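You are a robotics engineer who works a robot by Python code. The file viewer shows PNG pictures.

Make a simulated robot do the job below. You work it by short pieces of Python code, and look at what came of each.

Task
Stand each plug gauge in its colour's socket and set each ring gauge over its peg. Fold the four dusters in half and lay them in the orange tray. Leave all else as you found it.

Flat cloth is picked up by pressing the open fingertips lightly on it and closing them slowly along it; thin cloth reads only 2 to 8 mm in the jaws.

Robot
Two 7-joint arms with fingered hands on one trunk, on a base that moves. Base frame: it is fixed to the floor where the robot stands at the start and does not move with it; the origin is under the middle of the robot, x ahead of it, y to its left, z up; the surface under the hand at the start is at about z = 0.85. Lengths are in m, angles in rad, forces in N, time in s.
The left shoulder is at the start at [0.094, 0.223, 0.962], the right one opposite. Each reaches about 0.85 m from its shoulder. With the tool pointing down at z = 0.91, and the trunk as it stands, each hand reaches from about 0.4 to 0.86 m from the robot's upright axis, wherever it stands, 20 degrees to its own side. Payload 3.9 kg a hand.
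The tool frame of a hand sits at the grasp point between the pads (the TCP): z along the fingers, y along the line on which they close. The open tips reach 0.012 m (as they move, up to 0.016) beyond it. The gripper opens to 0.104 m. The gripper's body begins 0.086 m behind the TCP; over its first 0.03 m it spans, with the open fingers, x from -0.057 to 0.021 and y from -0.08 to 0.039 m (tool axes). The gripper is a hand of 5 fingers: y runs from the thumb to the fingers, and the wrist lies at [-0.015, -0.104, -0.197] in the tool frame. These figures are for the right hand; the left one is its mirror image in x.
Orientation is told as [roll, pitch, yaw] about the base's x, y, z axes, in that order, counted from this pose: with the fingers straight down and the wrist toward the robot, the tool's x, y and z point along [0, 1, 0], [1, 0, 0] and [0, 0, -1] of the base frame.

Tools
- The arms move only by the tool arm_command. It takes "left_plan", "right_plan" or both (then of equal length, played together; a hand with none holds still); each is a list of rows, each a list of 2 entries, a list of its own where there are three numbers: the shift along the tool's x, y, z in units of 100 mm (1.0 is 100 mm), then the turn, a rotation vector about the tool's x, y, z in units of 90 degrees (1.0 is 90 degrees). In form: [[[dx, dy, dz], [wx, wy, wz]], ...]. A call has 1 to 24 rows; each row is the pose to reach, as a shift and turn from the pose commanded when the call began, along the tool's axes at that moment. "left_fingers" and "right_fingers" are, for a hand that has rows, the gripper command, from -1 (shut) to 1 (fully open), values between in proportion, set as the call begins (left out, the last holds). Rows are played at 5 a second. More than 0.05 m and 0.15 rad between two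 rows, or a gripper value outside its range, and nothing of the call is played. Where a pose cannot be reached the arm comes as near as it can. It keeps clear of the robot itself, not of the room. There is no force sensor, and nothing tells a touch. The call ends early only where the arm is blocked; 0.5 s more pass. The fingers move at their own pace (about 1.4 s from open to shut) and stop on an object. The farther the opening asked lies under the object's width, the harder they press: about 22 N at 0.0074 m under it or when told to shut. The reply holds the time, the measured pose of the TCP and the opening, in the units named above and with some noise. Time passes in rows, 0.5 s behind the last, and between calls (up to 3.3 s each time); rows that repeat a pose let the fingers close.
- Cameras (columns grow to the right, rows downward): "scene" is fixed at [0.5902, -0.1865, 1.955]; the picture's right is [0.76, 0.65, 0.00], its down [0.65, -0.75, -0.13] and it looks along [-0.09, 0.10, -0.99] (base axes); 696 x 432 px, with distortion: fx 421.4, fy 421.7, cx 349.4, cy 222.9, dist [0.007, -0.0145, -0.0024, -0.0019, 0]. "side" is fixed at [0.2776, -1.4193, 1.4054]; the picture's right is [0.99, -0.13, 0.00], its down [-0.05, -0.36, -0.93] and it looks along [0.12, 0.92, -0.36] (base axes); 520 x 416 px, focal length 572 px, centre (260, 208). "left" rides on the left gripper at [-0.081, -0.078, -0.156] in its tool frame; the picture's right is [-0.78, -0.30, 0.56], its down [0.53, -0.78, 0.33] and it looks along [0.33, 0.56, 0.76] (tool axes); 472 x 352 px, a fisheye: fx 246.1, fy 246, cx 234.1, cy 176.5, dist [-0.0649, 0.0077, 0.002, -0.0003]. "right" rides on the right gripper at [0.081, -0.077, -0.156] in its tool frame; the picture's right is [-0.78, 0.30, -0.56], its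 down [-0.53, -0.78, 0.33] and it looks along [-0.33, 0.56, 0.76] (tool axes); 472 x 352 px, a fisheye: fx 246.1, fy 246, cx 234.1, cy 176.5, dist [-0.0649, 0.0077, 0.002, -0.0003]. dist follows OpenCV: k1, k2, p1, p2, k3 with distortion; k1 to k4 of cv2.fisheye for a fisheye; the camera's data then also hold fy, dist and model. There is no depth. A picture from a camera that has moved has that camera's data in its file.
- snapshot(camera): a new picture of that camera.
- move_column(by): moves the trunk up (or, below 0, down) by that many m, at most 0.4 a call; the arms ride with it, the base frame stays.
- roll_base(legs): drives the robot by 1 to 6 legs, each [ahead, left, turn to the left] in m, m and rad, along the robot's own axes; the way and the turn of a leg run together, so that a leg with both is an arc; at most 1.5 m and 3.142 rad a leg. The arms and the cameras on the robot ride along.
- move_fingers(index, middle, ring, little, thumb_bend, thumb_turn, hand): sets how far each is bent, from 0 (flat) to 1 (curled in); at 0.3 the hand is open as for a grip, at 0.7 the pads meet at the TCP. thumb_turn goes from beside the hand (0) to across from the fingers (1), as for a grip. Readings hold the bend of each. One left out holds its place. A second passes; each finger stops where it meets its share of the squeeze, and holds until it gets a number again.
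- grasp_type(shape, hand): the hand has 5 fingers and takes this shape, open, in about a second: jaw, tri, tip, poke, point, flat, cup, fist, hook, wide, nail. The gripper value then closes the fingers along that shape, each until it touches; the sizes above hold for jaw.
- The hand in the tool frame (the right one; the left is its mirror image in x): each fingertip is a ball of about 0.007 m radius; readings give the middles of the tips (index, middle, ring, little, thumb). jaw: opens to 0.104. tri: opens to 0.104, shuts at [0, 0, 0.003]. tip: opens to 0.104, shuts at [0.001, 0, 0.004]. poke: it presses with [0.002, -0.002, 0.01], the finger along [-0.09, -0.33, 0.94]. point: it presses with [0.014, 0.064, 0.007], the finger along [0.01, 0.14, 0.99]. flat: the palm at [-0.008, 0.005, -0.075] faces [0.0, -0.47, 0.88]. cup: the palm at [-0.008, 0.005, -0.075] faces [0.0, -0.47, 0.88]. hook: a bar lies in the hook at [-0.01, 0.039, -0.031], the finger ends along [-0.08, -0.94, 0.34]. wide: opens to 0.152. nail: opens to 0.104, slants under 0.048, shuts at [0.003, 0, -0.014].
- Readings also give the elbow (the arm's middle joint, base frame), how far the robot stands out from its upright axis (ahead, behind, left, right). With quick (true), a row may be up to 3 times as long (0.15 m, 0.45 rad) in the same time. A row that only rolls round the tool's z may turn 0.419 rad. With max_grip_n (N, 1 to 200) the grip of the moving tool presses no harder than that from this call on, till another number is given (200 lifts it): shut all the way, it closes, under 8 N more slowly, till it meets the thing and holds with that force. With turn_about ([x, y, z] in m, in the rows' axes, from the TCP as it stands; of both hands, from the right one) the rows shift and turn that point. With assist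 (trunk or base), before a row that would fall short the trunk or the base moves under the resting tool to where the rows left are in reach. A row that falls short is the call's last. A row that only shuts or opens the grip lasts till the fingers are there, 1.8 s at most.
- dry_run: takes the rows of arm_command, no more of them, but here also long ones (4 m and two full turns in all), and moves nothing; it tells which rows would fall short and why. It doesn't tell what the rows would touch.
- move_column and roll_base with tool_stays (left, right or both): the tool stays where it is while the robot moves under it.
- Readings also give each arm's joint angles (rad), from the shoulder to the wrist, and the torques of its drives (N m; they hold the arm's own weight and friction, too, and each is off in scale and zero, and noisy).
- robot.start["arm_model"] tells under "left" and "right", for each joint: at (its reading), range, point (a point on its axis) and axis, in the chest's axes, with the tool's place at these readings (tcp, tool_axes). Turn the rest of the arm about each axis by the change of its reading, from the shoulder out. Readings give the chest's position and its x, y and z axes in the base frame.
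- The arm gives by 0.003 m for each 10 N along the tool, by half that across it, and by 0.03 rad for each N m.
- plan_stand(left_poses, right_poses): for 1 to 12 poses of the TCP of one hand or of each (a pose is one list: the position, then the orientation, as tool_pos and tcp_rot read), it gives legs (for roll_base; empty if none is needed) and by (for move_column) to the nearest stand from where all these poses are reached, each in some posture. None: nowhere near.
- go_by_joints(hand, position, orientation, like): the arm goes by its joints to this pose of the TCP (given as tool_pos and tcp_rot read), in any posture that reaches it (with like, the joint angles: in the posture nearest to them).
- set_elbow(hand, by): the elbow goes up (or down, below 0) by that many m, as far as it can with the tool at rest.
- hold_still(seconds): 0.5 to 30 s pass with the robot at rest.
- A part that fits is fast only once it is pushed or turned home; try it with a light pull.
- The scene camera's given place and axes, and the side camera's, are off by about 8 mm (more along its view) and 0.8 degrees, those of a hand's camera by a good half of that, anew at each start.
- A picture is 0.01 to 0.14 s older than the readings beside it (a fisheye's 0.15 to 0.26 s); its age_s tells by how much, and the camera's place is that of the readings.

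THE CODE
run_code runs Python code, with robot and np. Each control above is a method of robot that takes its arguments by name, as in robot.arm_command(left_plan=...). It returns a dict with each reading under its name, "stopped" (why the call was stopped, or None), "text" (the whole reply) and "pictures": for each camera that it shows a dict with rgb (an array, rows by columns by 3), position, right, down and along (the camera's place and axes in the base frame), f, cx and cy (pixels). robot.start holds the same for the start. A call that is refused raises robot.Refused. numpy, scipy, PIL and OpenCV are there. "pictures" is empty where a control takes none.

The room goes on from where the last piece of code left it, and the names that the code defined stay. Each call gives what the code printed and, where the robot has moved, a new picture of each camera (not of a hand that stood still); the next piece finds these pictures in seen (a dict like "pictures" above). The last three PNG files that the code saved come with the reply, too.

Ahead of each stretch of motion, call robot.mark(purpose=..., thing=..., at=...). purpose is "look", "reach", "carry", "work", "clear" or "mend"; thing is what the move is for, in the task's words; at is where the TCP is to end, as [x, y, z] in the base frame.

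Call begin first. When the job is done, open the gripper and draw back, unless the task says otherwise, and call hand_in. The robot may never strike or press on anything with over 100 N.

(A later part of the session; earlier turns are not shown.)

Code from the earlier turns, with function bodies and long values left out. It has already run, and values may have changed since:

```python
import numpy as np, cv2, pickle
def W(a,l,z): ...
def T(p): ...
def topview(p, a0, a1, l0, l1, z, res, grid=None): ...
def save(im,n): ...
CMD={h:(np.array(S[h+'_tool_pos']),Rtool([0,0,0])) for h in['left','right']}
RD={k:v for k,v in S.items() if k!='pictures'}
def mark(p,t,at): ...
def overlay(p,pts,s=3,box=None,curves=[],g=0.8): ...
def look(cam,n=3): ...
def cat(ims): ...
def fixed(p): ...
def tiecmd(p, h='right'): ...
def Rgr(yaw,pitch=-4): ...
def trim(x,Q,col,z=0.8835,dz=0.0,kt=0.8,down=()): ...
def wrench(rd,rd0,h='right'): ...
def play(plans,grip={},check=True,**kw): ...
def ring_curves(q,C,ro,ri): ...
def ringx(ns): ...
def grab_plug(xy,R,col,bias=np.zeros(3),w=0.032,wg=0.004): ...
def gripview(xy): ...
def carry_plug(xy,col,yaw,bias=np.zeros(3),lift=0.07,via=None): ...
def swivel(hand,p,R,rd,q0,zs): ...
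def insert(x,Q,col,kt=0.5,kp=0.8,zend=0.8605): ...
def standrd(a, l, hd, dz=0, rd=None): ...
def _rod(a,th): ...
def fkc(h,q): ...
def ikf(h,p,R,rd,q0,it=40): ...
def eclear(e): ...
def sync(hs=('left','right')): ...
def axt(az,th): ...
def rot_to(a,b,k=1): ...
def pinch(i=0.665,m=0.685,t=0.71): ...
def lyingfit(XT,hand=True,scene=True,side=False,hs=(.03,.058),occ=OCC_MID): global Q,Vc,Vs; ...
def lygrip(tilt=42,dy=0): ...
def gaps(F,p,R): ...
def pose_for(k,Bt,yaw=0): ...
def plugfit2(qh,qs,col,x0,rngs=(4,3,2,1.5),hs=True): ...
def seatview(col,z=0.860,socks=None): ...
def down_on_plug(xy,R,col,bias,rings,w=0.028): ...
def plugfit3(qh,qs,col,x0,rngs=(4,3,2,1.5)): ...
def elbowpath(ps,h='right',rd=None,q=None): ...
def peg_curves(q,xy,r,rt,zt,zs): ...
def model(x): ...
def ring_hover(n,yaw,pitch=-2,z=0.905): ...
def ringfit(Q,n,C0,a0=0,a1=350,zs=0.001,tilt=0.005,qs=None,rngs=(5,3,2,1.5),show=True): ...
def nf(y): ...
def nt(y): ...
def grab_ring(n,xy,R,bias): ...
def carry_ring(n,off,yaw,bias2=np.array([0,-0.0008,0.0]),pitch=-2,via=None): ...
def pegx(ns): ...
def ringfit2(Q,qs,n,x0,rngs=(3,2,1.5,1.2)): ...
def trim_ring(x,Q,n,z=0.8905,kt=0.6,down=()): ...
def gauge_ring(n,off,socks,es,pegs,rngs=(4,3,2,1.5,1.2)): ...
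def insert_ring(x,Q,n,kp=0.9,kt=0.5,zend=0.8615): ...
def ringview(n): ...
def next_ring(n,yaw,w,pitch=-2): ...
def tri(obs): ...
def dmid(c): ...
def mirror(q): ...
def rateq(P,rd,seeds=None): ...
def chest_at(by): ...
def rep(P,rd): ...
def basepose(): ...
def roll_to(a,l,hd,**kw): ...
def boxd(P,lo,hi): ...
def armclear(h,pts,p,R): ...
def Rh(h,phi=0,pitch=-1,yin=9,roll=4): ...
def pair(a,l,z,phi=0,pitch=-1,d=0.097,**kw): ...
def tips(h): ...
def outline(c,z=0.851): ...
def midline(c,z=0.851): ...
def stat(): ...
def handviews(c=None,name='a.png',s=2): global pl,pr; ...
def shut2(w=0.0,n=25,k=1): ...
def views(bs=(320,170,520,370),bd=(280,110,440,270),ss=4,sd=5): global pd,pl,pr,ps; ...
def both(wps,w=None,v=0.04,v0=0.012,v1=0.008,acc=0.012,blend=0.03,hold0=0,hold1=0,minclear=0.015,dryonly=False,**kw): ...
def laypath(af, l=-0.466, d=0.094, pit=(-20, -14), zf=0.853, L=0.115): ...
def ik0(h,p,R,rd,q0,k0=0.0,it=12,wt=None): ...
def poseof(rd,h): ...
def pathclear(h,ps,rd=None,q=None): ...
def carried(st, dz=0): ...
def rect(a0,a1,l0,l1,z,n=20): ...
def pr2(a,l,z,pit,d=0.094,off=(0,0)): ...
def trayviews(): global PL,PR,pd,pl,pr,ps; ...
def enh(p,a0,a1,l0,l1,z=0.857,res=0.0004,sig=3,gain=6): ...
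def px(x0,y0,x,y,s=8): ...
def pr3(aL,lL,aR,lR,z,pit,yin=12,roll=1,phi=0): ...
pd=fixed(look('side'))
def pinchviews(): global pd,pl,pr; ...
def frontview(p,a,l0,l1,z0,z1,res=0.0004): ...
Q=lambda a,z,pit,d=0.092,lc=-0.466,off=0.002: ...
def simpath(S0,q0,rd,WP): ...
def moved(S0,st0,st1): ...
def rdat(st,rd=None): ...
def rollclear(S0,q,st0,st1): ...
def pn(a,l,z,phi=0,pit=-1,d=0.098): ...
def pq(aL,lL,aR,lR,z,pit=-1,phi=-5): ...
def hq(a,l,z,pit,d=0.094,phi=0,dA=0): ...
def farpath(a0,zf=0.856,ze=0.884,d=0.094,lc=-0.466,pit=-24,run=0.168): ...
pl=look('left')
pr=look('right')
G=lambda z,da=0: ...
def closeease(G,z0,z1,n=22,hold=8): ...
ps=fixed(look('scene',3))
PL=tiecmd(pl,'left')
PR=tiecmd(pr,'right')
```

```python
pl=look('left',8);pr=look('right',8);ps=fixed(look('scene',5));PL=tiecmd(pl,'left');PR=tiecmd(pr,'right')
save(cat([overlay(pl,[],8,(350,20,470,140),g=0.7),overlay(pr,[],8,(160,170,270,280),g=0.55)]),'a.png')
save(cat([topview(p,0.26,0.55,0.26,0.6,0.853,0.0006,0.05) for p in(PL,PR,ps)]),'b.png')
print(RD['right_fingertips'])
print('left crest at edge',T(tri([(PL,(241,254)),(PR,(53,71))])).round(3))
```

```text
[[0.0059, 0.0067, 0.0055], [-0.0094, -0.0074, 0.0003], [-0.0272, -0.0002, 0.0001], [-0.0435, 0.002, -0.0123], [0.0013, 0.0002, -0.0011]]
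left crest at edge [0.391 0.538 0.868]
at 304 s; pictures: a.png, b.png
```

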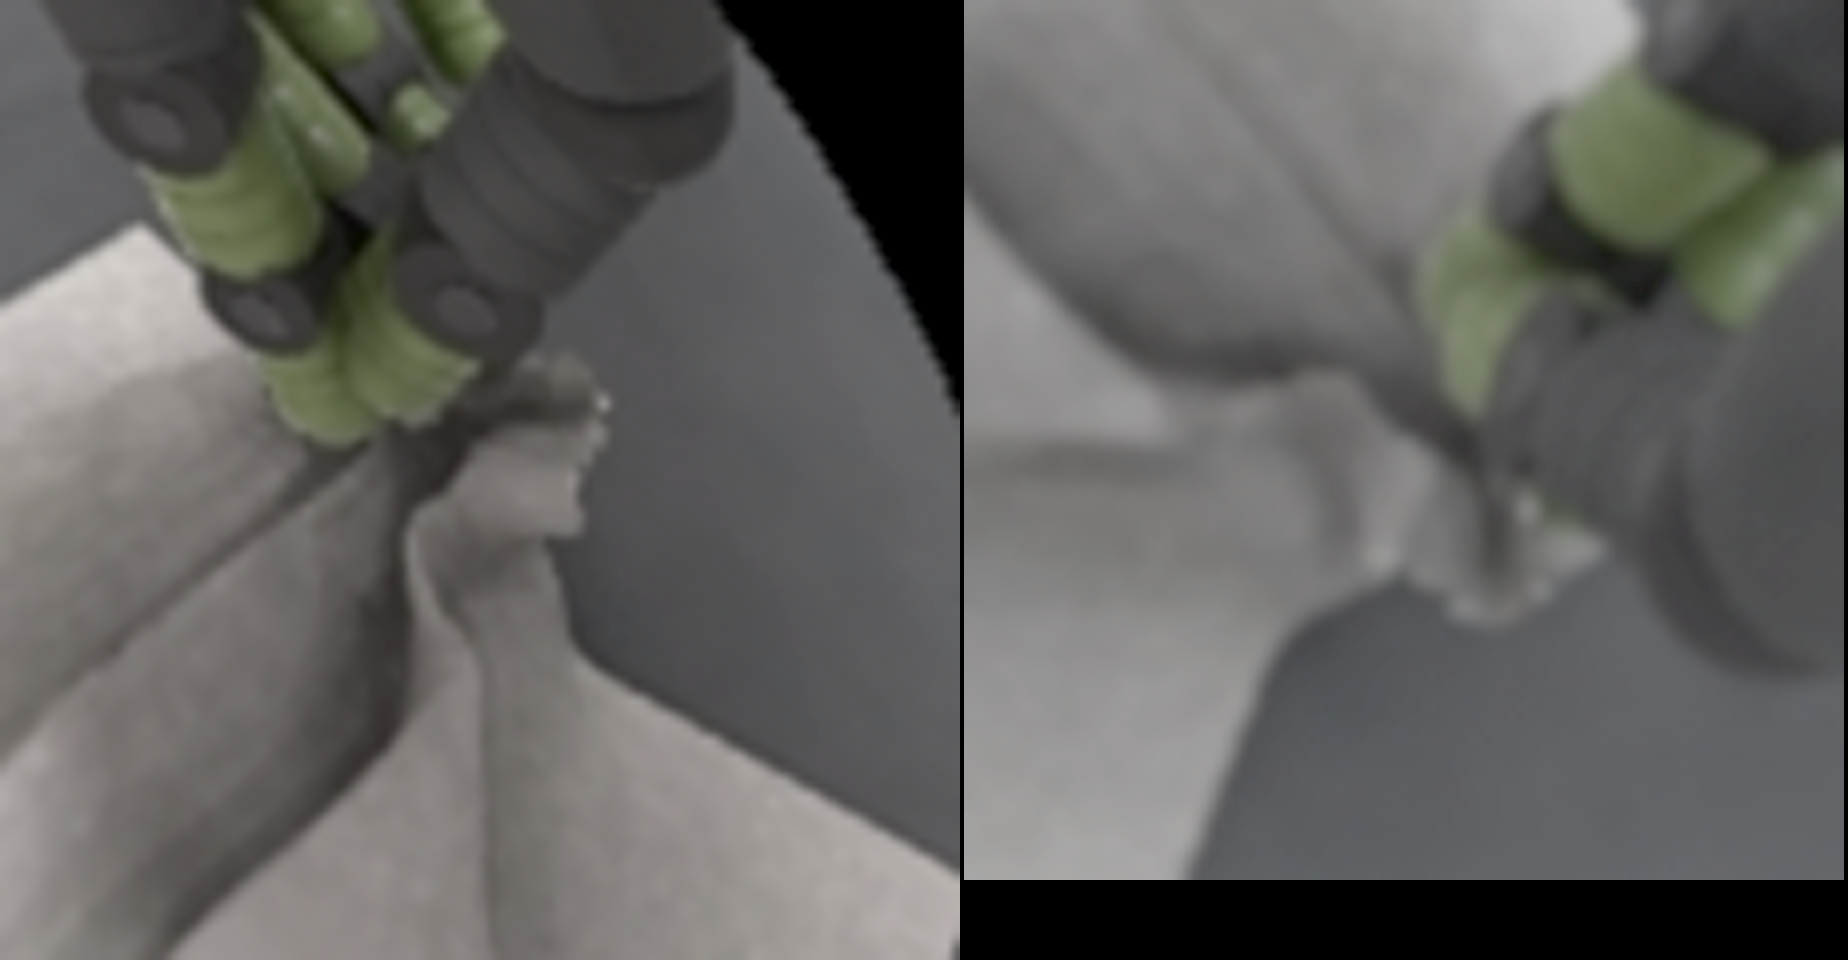

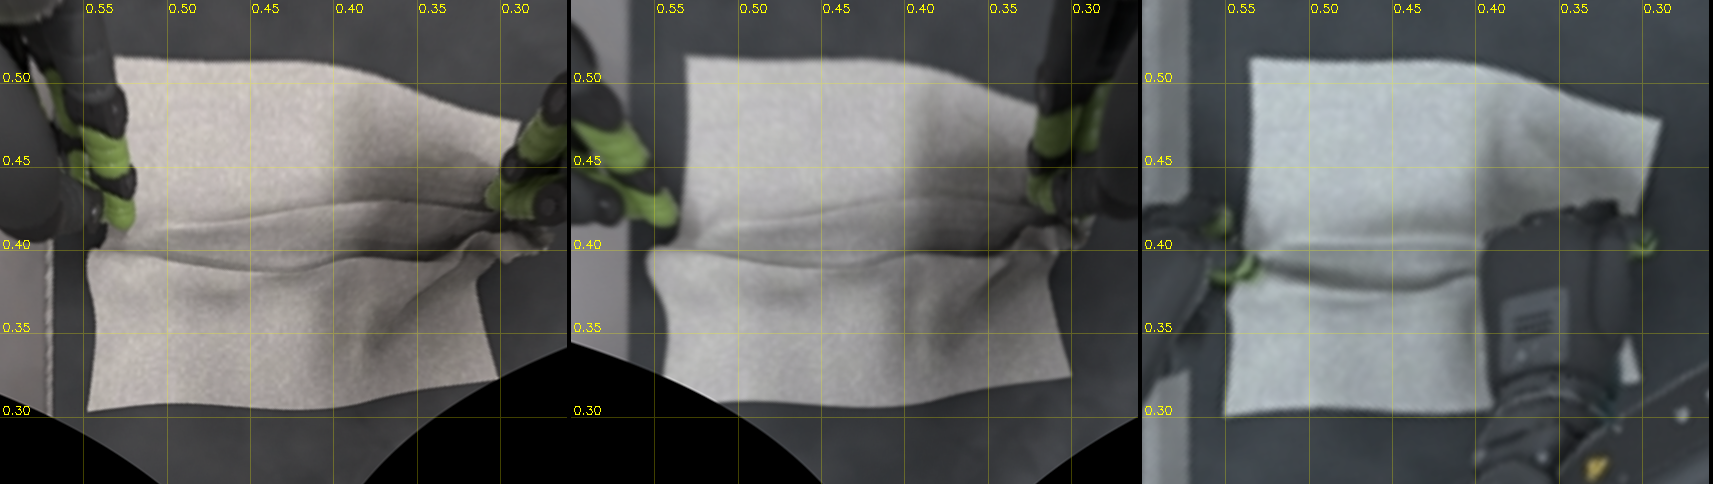

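```python
mark('mend','white duster',W(0.41,0.32,0.86))
A=lambda z:pq(0.418,0.507,0.406,0.321,z,-0.9,1.0)
pL=[(W(0.4025+f*0.0155,0.517-f*0.01,0.897),CMD['left'][1]) for f in np.linspace(0.15,1,9)]
pR=[(W(0.406,0.322,z),CMD['right'][1]) for z in(0.888,0.877,0.872,0.872,0.872,0.876,0.884,0.892,0.897)]
r=play({'left':pL[:3],'right':pR[:3]},{'left':0.028},max_grip_n=16)
r=play({'left':pL[3:],'right':pR[3:]},{'right':0.045})
stat();pinchviews();ps=fixed(look('scene',3));PL=tiecmd(pl,'left');PR=tiecmd(pr,'right')
save(cat([topview(p,0.26,0.55,0.26,0.6,0.853,0.0006,0.05) for p in(PL,PR,ps)]),'b.png')
```

```text
left n 3 pos [0.5429 0.367  0.897 ] err mm [-0.7  0.1  0. ] rot err [-0.15  0.04  0.02] w 0.025 elbow [0.06  0.729 1.075]
right n 3 pos [0.4842 0.1851 0.8738] err mm [0.2 0.1 1.8] rot err [0.09 0.07 0.2 ] w 0.0001 elbow [0.444 0.011 1.078]
left n 6 pos [0.5519 0.3589 0.8971] err mm [0.8 1.1 0.1] rot err [-0.25  0.09  0.02] w 0.0258 elbow [0.074 0.723 1.073]
right n 6 pos [0.4839 0.1856 0.8988] err mm [-0.1  0.6  1.8] rot err [0.1  0.13 0.15] w 0.0429 elbow [0.444 0.012 1.092]
left meas [0.4184 0.5082 0.8971] cmd [0.418 0.507 0.897] w 0.0258 tau [14.9, 0.56, 6.59, -0.5, -0.21, 0.85, -0.23] 
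   tips y [ 0.0212  0.0206  0.0226 -0.0212] z [0.0036 0.0042 0.     0.0026] tipz [0.8939 0.8931 0.8972 0.8942] roterr [-0.26  0.01  0.02]
right meas [0.4057 0.3225 0.8988] cmd [0.406 0.322 0.897] w 0.0429 tau [15.04, 0.84, 6.1, -0.12, -0.74, -0.22, 0.04] 
   tips y [ 0.0294  0.0298  0.0295 -0.0313] z [0.0032 0.004  0.0003 0.0026] tipz [0.896  0.8951 0.8987 0.8958] roterr [0.06 0.15 0.15]
at 307 s; pictures: scene, right, left, side, a.png, c.png, b.png
```

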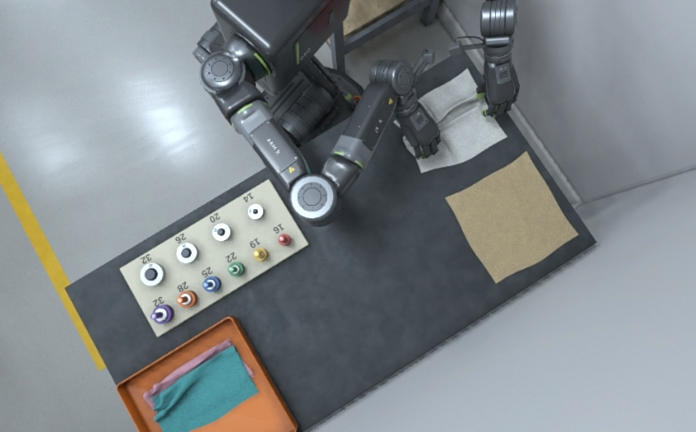

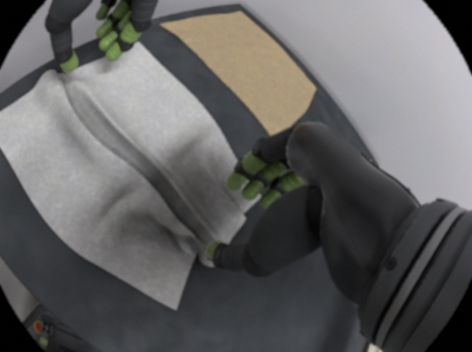

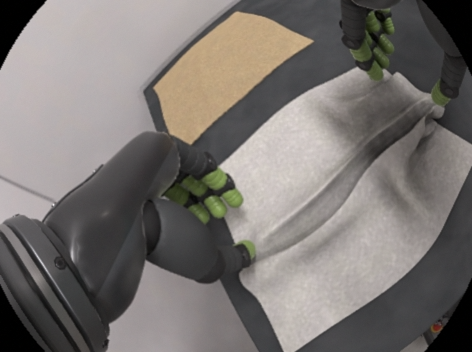

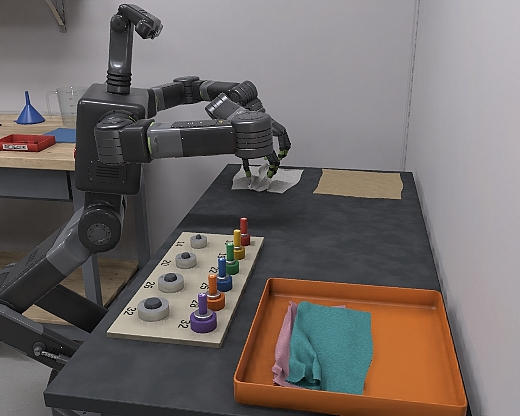

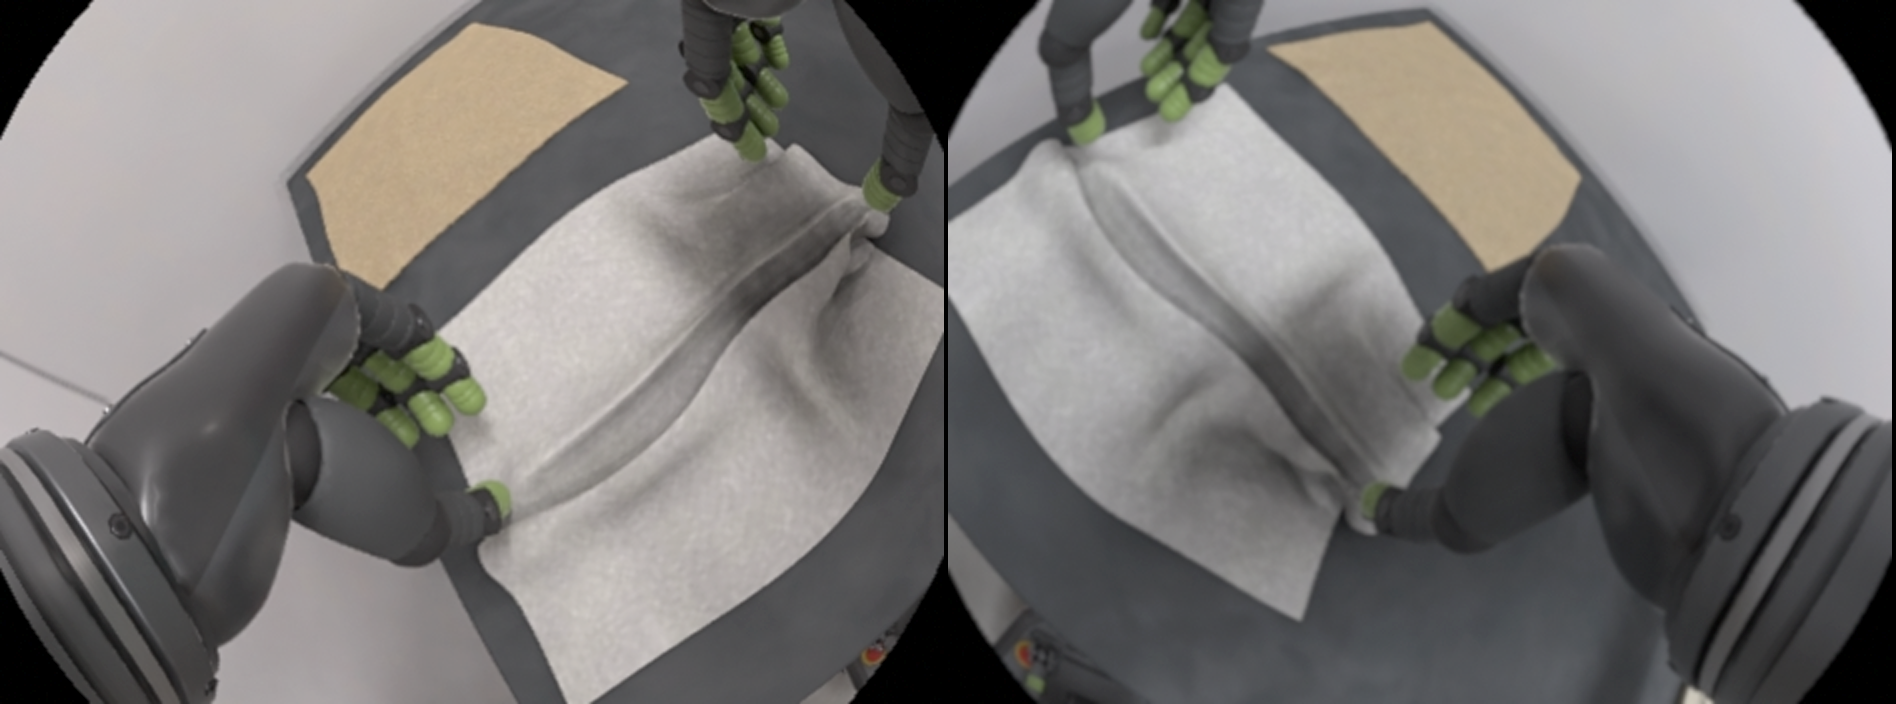

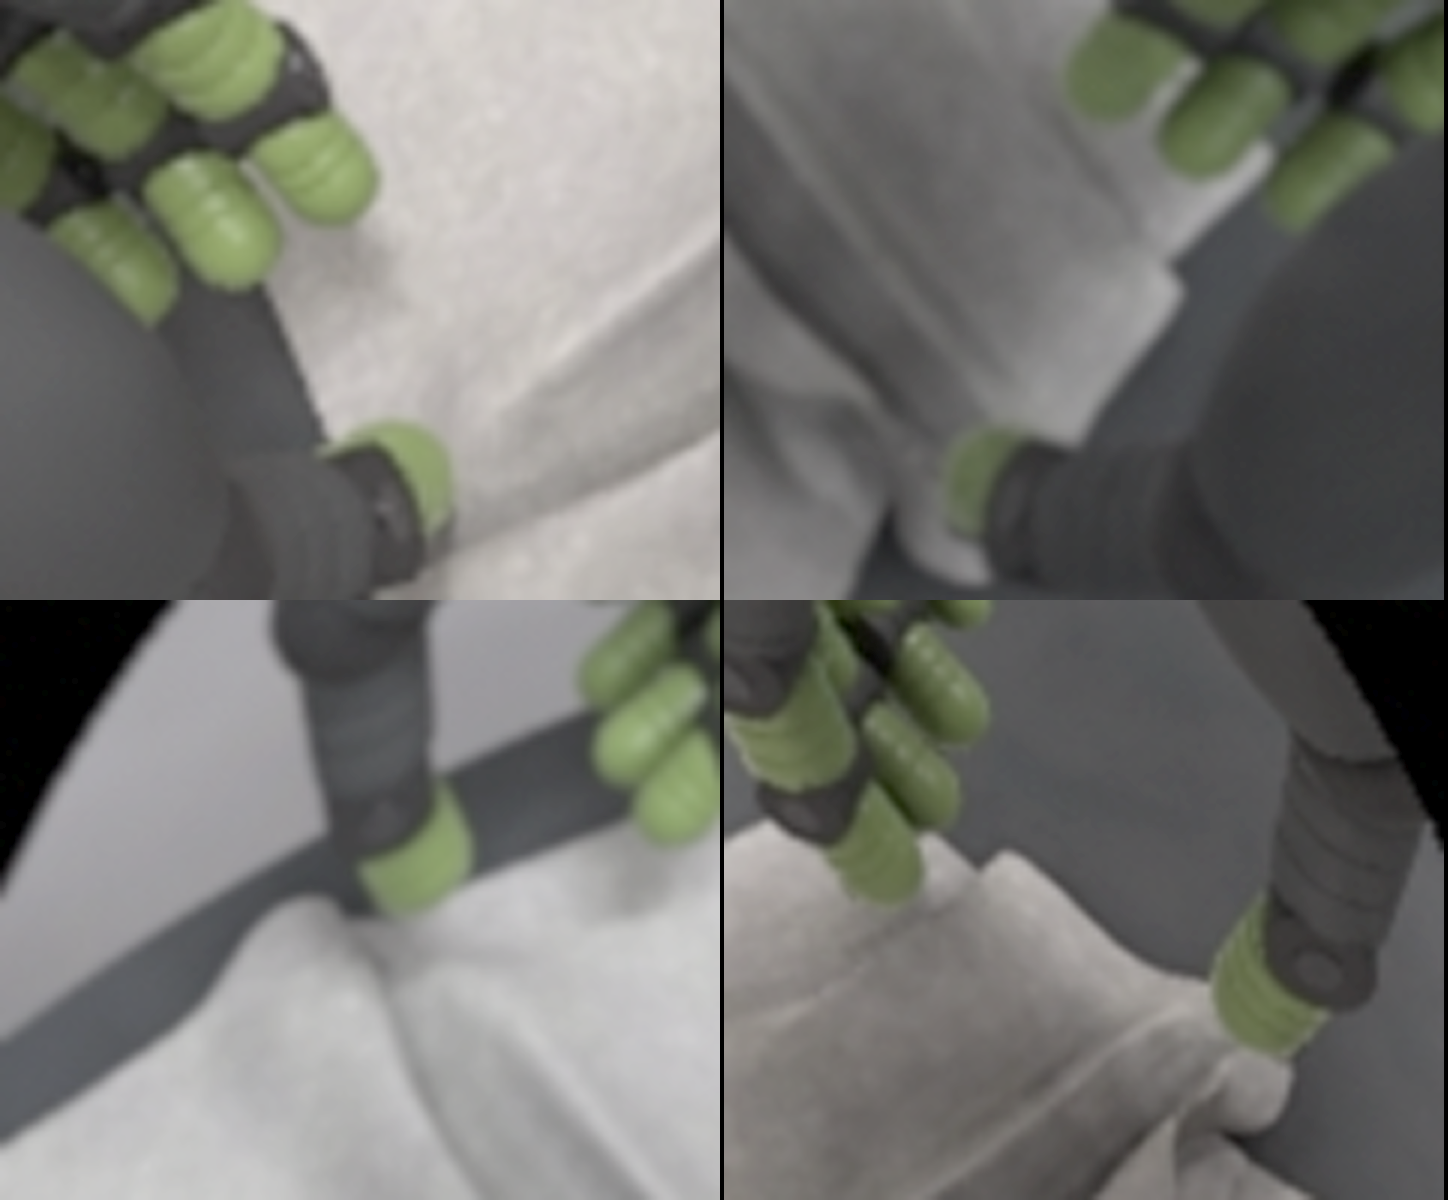

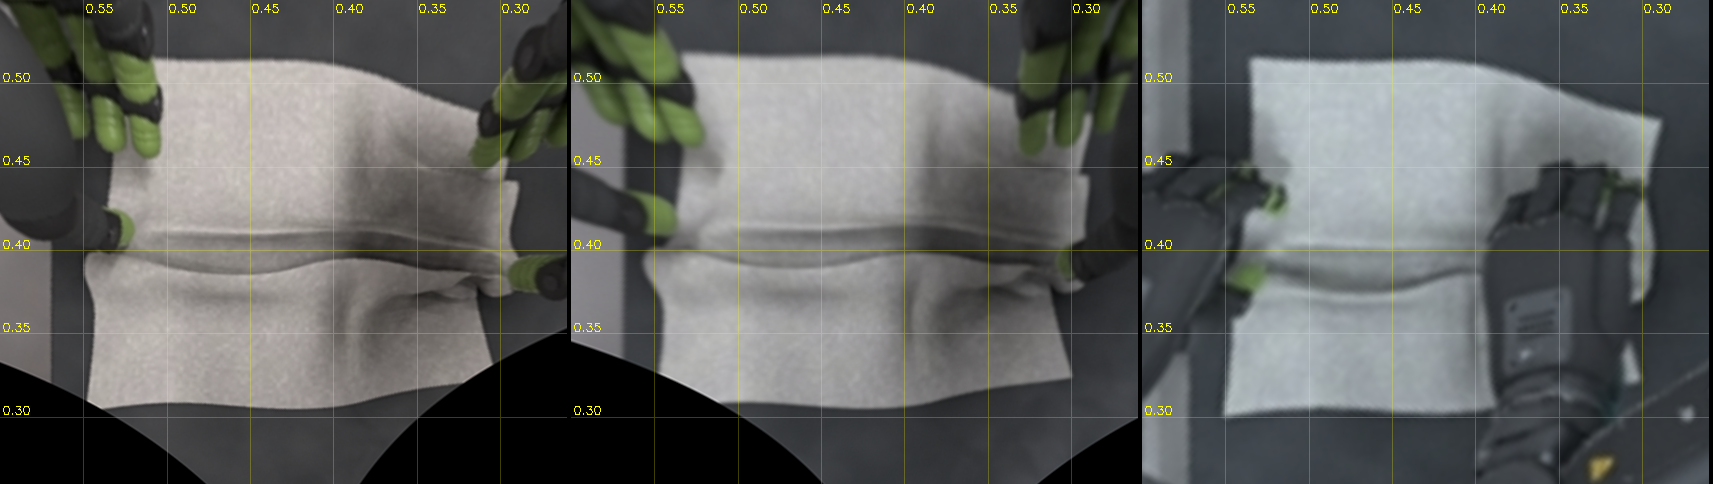

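```python
import inspect
pl=look('left',4);pr=look('right',4);pd=fixed(look('side',4));ps=fixed(look('scene',3))
PL=tiecmd(pl,'left');PR=tiecmd(pr,'right')
save(cat([overlay(pl,[],2),overlay(pr,[],2)]),'a.png')
save(cat([topview(p,0.27,0.57,0.26,0.58,0.855,0.0005,0.05) for p in(PL,PR)]),'b.png')
save(cat([overlay(ps,[],2),overlay(pd,[],2)]),'c.png')
stat()
```

```text
left meas [0.4184 0.5082 0.8971] cmd [0.418 0.507 0.897] w 0.0258 tau [14.9, 0.56, 6.59, -0.5, -0.21, 0.85, -0.23] 
   tips y [ 0.0212  0.0206  0.0226 -0.0212] z [0.0036 0.0042 0.     0.0026] tipz [0.8939 0.8931 0.8972 0.8942] roterr [-0.26  0.01  0.02]
right meas [0.4057 0.3225 0.8988] cmd [0.406 0.322 0.897] w 0.0429 tau [15.04, 0.84, 6.1, -0.12, -0.74, -0.22, 0.04] 
   tips y [ 0.0294  0.0298  0.0295 -0.0313] z [0.0032 0.004  0.0003 0.0026] tipz [0.896  0.8951 0.8987 0.8958] roterr [0.06 0.15 0.15]
at 307 s; pictures: a.png, b.png
```

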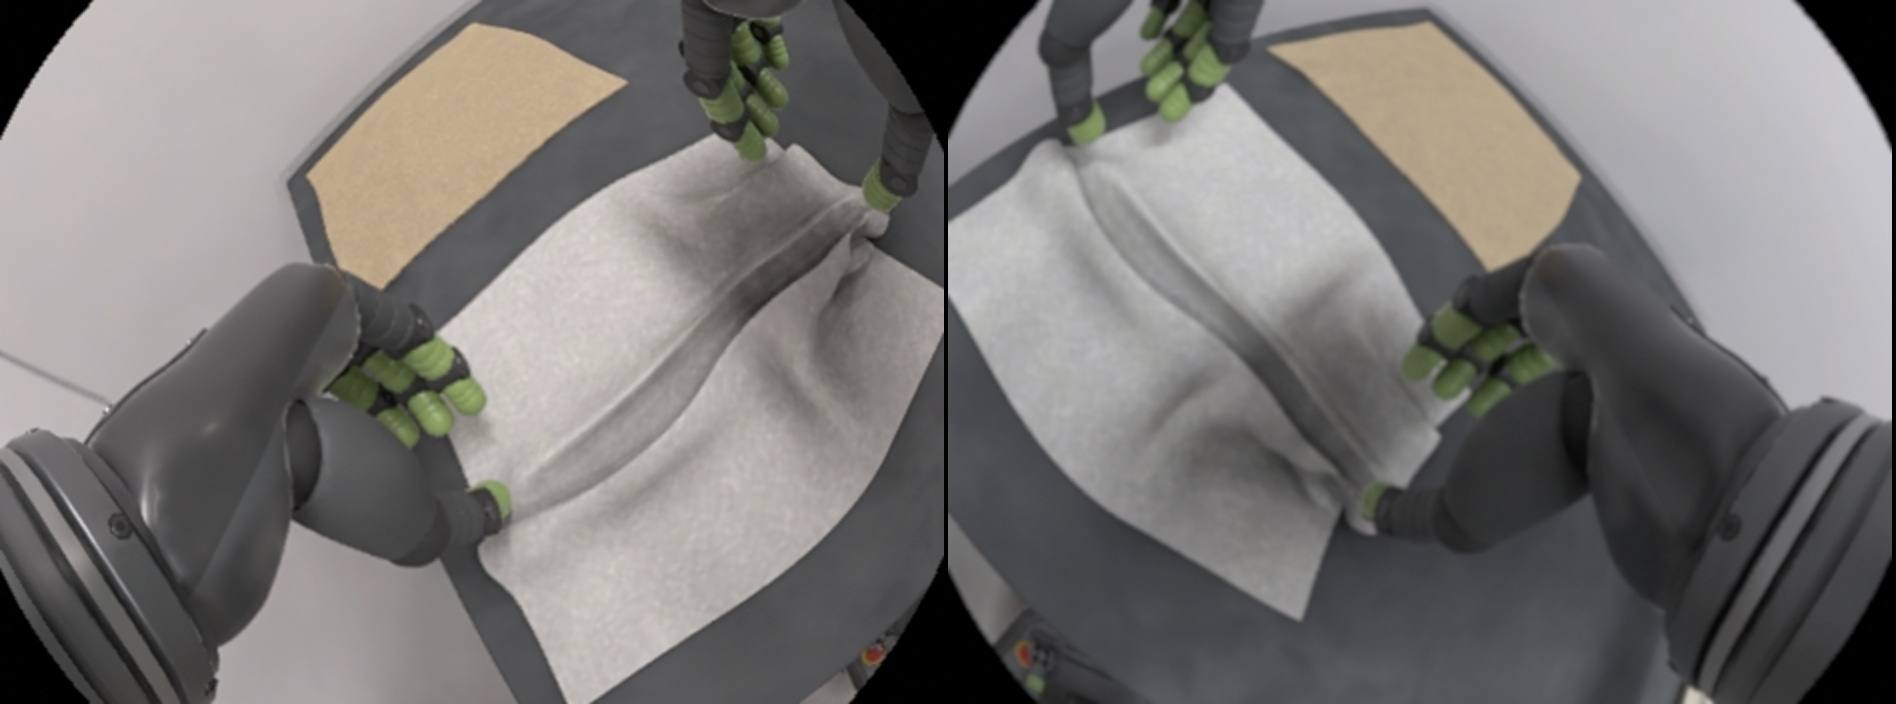

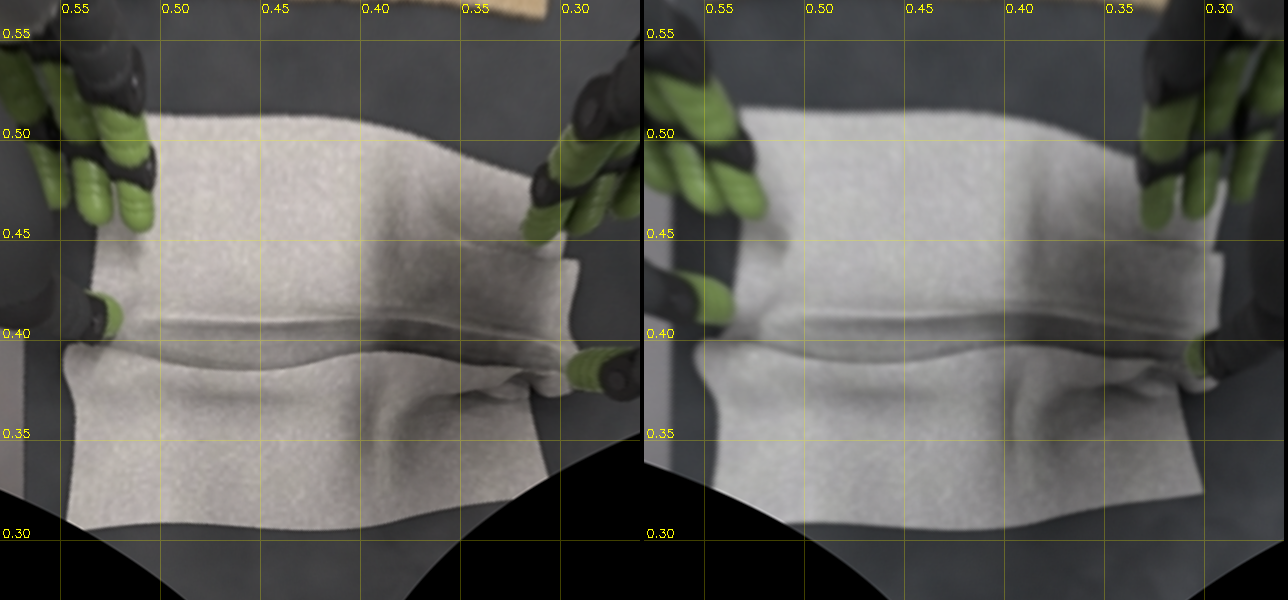

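```python
def tipsat(h,pose,w):
    p,R=pose;s=1 if h=='right' else -1
    y=w/2+0.008
    f=np.array([[0.006*s,y,0.004],[-0.011*s,y,0.004],[-0.028*s,y,0],[0,-y,0.003]])
    return f@R.T+p-[0,0,0.005]
G=lambda z:pq(0.417,0.504,0.409,0.322,z,-0.9,1)
pts=[]
for h in('left','right'):
    X=tipsat(h,G(0.862)[h],0.026);print(h,np.array([T(x) for x in X]).round(4));pts+=list(X)
save(cat([overlay(PL,pts,6,(200,190,320,310)),overlay(PL,pts,6,(352,40,472,160))]),'a.png')
save(cat([overlay(PR,pts,6,(0,20,120,140)),overlay(PR,pts,6,(150,180,270,300))]),'b.png')
save(overlay(pd,pts,6,(230,150,420,260)),'c.png')
```

```text
left [[0.4365 0.4941 0.8534]
 [0.4398 0.5108 0.8533]
 [0.443  0.5275 0.8572]
 [0.3964 0.508  0.8537]]
right [[0.4282 0.3326 0.8534]
 [0.432  0.316  0.8533]
 [0.4358 0.2994 0.8572]
 [0.3886 0.3173 0.8537]]
at 307 s; pictures: a.png, b.png, c.png
```

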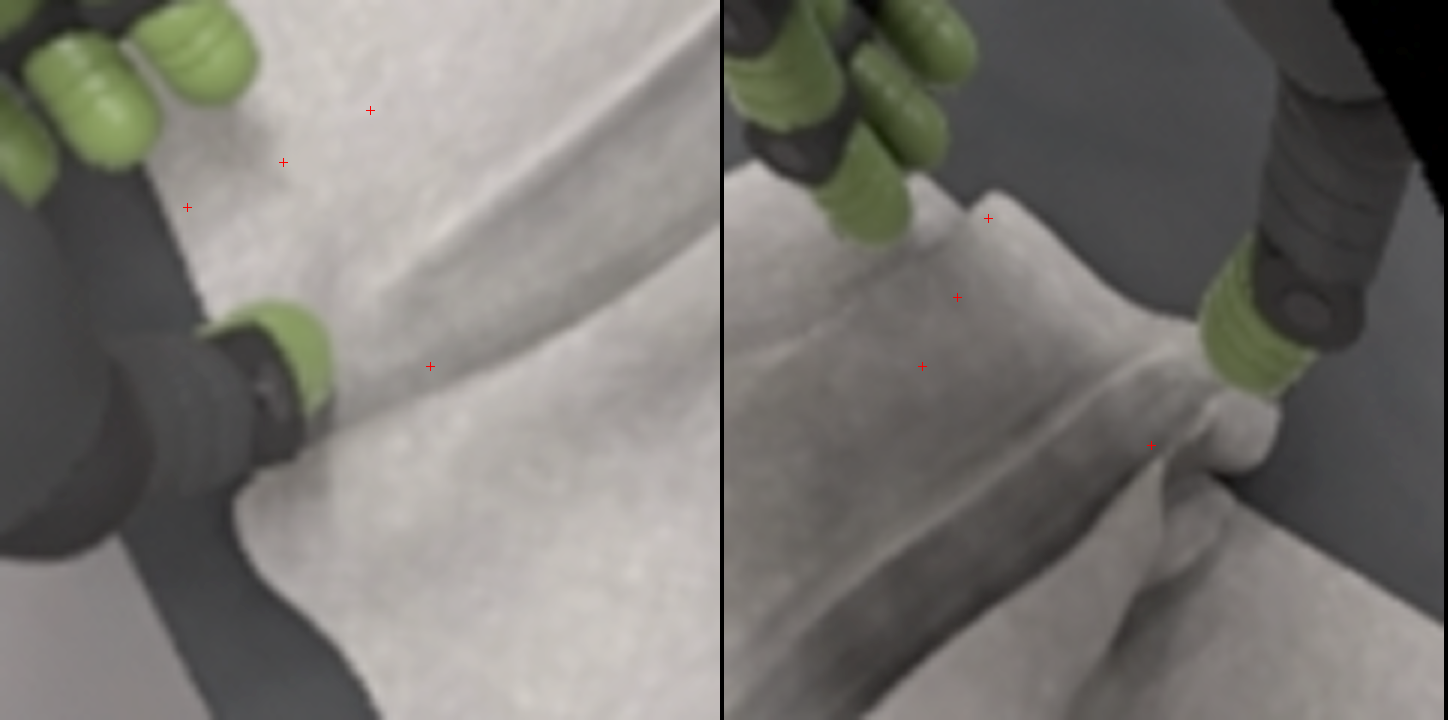

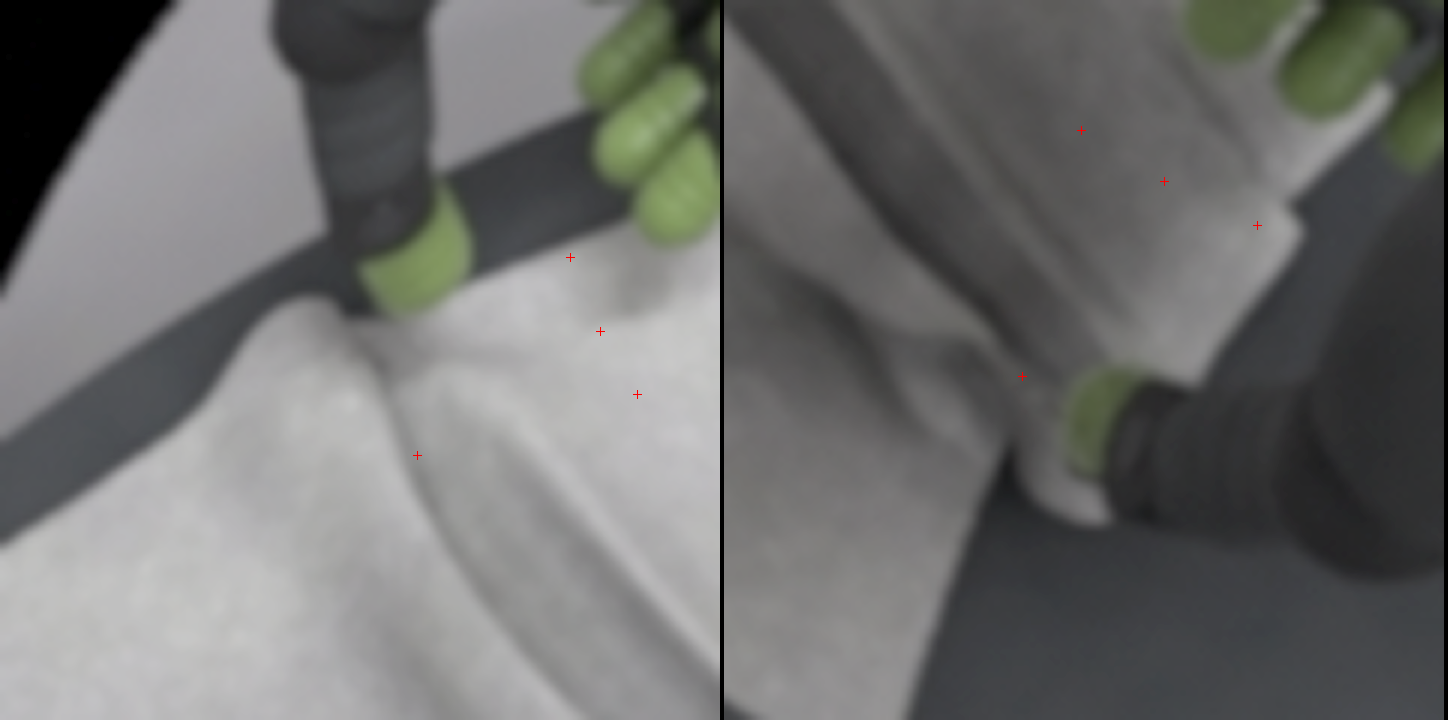

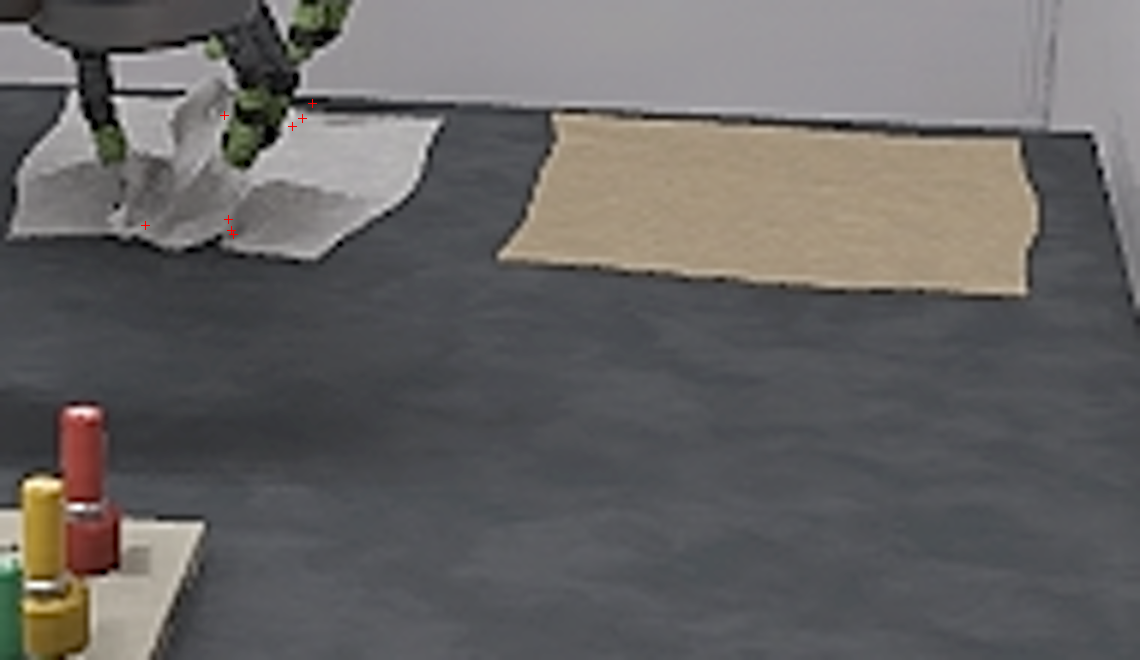

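```python
G=lambda z:pq(0.418,0.506,0.410,0.321,z,-0.9,1)
mark('reach','white duster',G(0.859)['right'][0])
both([G(0.885),G(0.8585)],w=0.026,v=0.012,v0=0.008,v1=0.004)
stat();pinchviews()
```

```text
left clear 0.058 ('table', 10) ik err 0.0 margin 0.48
right clear 0.058 ('table', 10) ik err 0.0 margin 0.26
left n 4 pos [0.5504 0.3567 0.8628] err mm [-0.4 -0.2  4.3] rot err [-0.17 -0.01  0.02] w 0.0246 elbow [0.071 0.722 1.057]
right n 4 pos [0.4876 0.1831 0.8612] err mm [0.  0.2 2.7] rot err [0.09 0.01 0.15] w 0.0247 elbow [0.444 0.011 1.071]
left meas [0.4177 0.5057 0.8628] cmd [0.418  0.506  0.8585] w 0.0246 tau [12.2, 0.63, 3.75, -0.35, 0.04, 0.21, -0.39] 
   tips y [ 0.021   0.0201  0.0215 -0.0201] z [ 0.0035  0.0049 -0.0009  0.0028] tipz [0.8597 0.8582 0.8638 0.8597] roterr [-0.16 -0.06  0.02]
right meas [0.41   0.3212 0.8612] cmd [0.41   0.321  0.8585] w 0.0247 tau [12.49, 0.16, 4.62, -0.19, -0.09, 0.08, -0.08] 
   tips y [ 0.0141  0.0174  0.016  -0.0092] z [ 0.002   0.0034  0.0002 -0.0003] tipz [0.8595 0.858  0.861  0.8614] roterr [0.08 0.04 0.15]
at 309 s; pictures: scene, right, left, side, a.png, c.png
```

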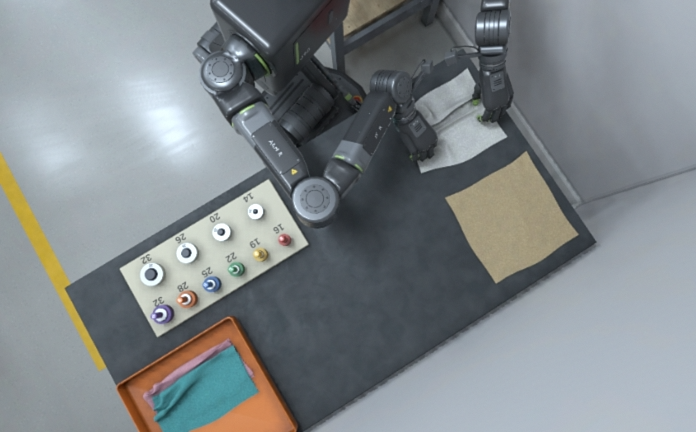

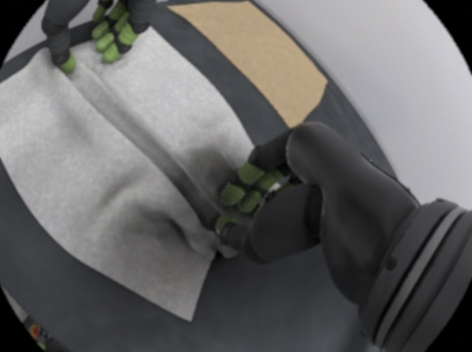

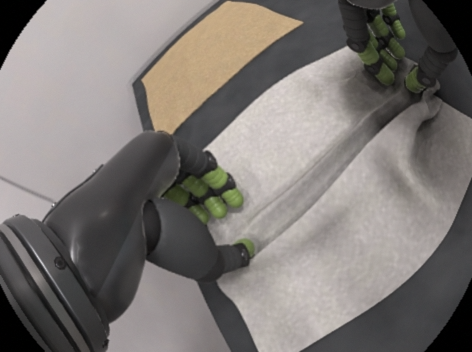

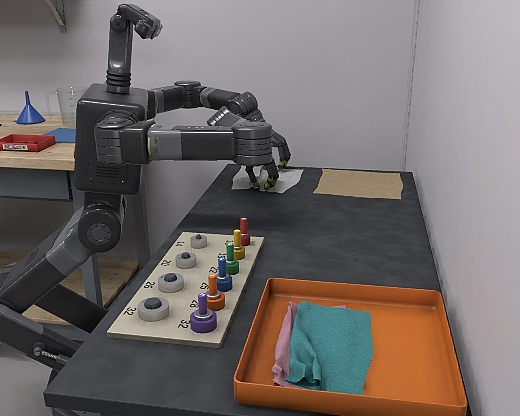

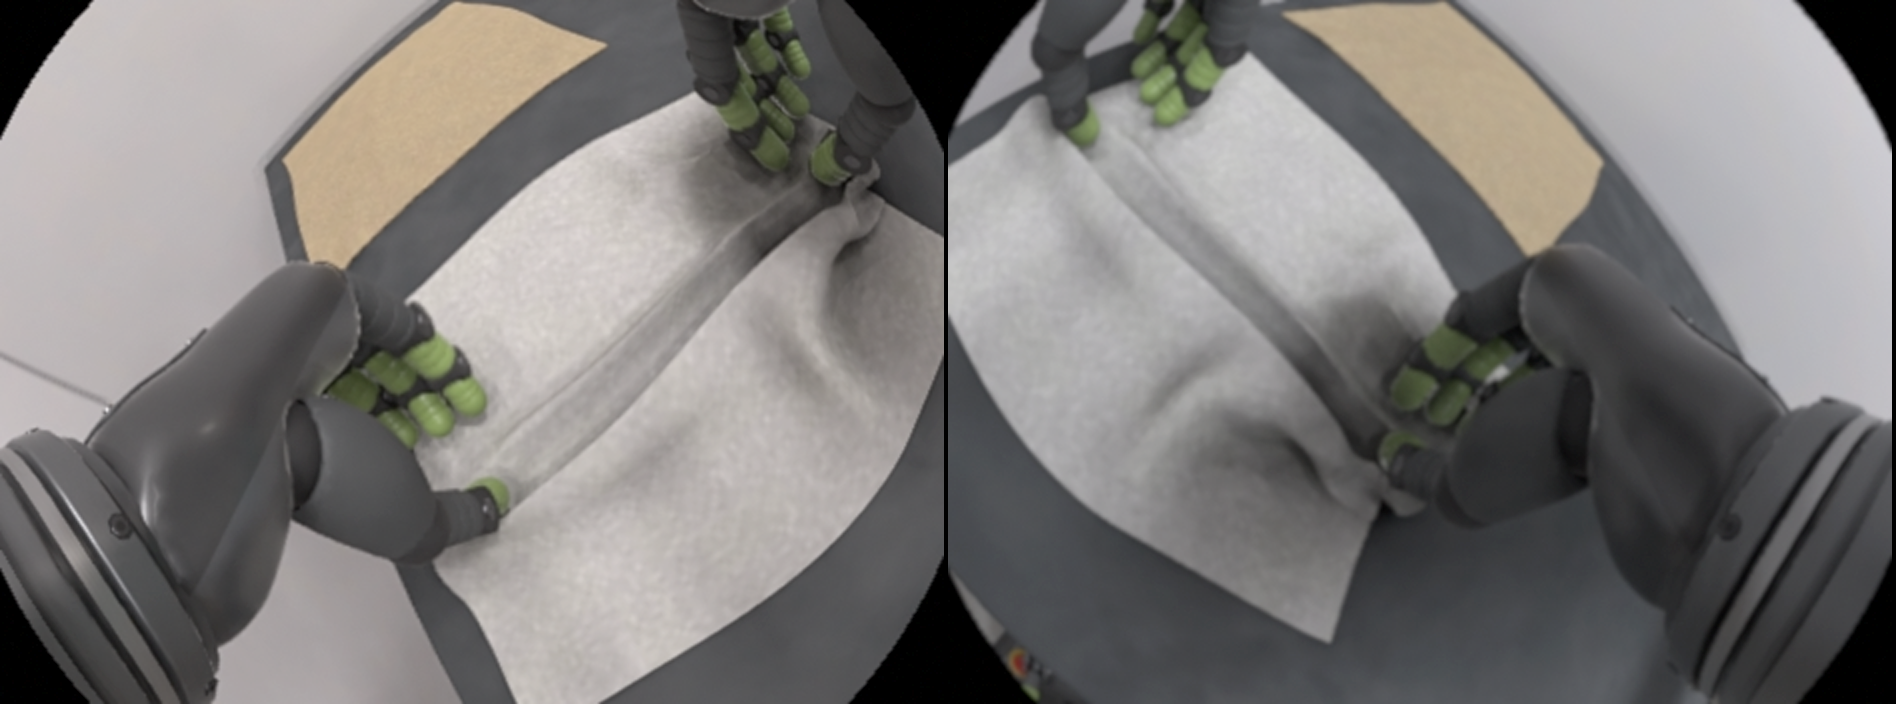

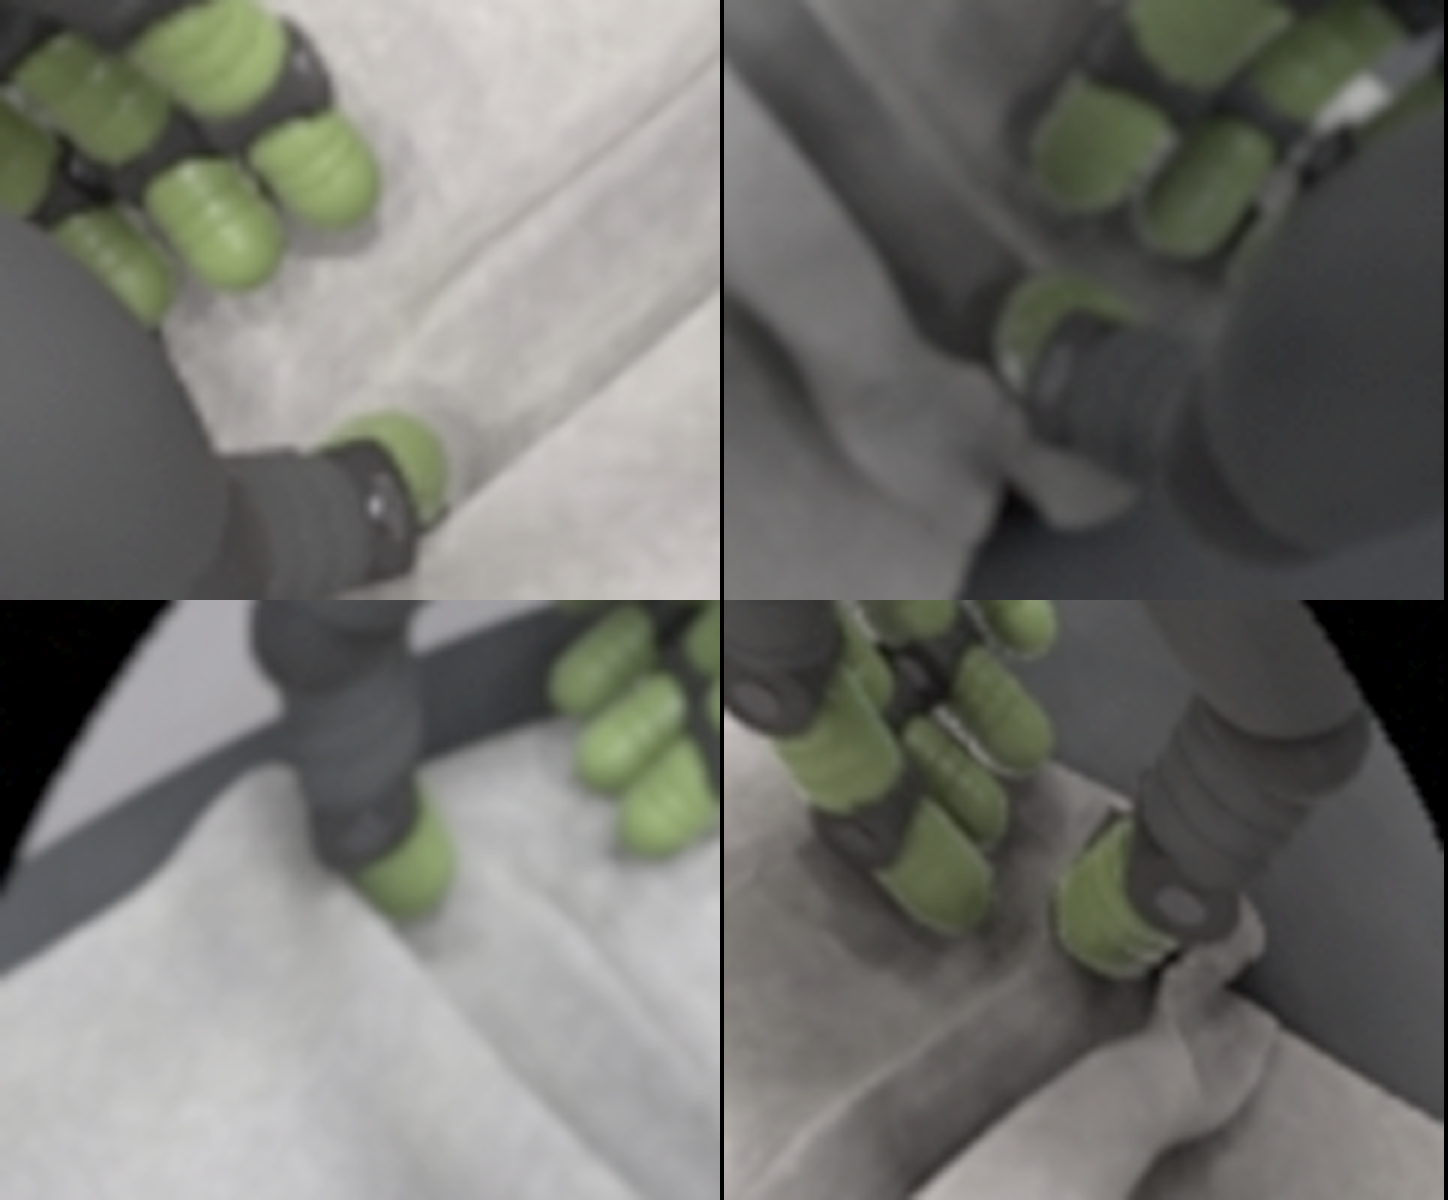

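```python
mark('work','white duster',G(0.859)['right'][0])
zl=[0.8585]*4+[0.859,0.8595]+[0.8595]*8
play({'left':[G(z)['left'] for z in zl],'right':[G(0.8585)['right']]*len(zl)},{'left':0.0,'right':0.0},max_grip_n=16)
stat();pinchviews()
```

```text
left n 14 pos [0.5503 0.3567 0.8623] err mm [-0.5 -0.2  2.8] rot err [-0.17 -0.01 -0.03] w 0.0001 elbow [0.071 0.722 1.057]
right n 14 pos [0.4877 0.183  0.8604] err mm [0.1 0.1 1.9] rot err [ 0.12 -0.28  0.09] w 0.0107 elbow [0.444 0.007 1.074]
left meas [0.4176 0.5057 0.8623] cmd [0.418  0.506  0.8595] w 0.0001 tau [13.56, 0.77, 5.12, -0.47, -0.28, 0.58, -0.25] 
   tips y [ 0.0019  0.0004 -0.0002 -0.0061] z [0.0034 0.0032 0.0001 0.0033] tipz [0.859  0.859  0.862  0.8589] roterr [-0.16 -0.06 -0.03]
right meas [0.4101 0.3212 0.8604] cmd [0.41   0.321  0.8585] w 0.0107 tau [12.68, -0.28, 4.74, 0.01, -0.14, 0.05, -0.07] 
   tips y [ 0.0104  0.0107  0.0071 -0.0034] z [ 0.003   0.002  -0.0001 -0.0012] tipz [0.8577 0.8585 0.8604 0.8615] roterr [ 0.2  -0.23  0.09]
at 312 s; pictures: scene, right, left, side, a.png, c.png
```

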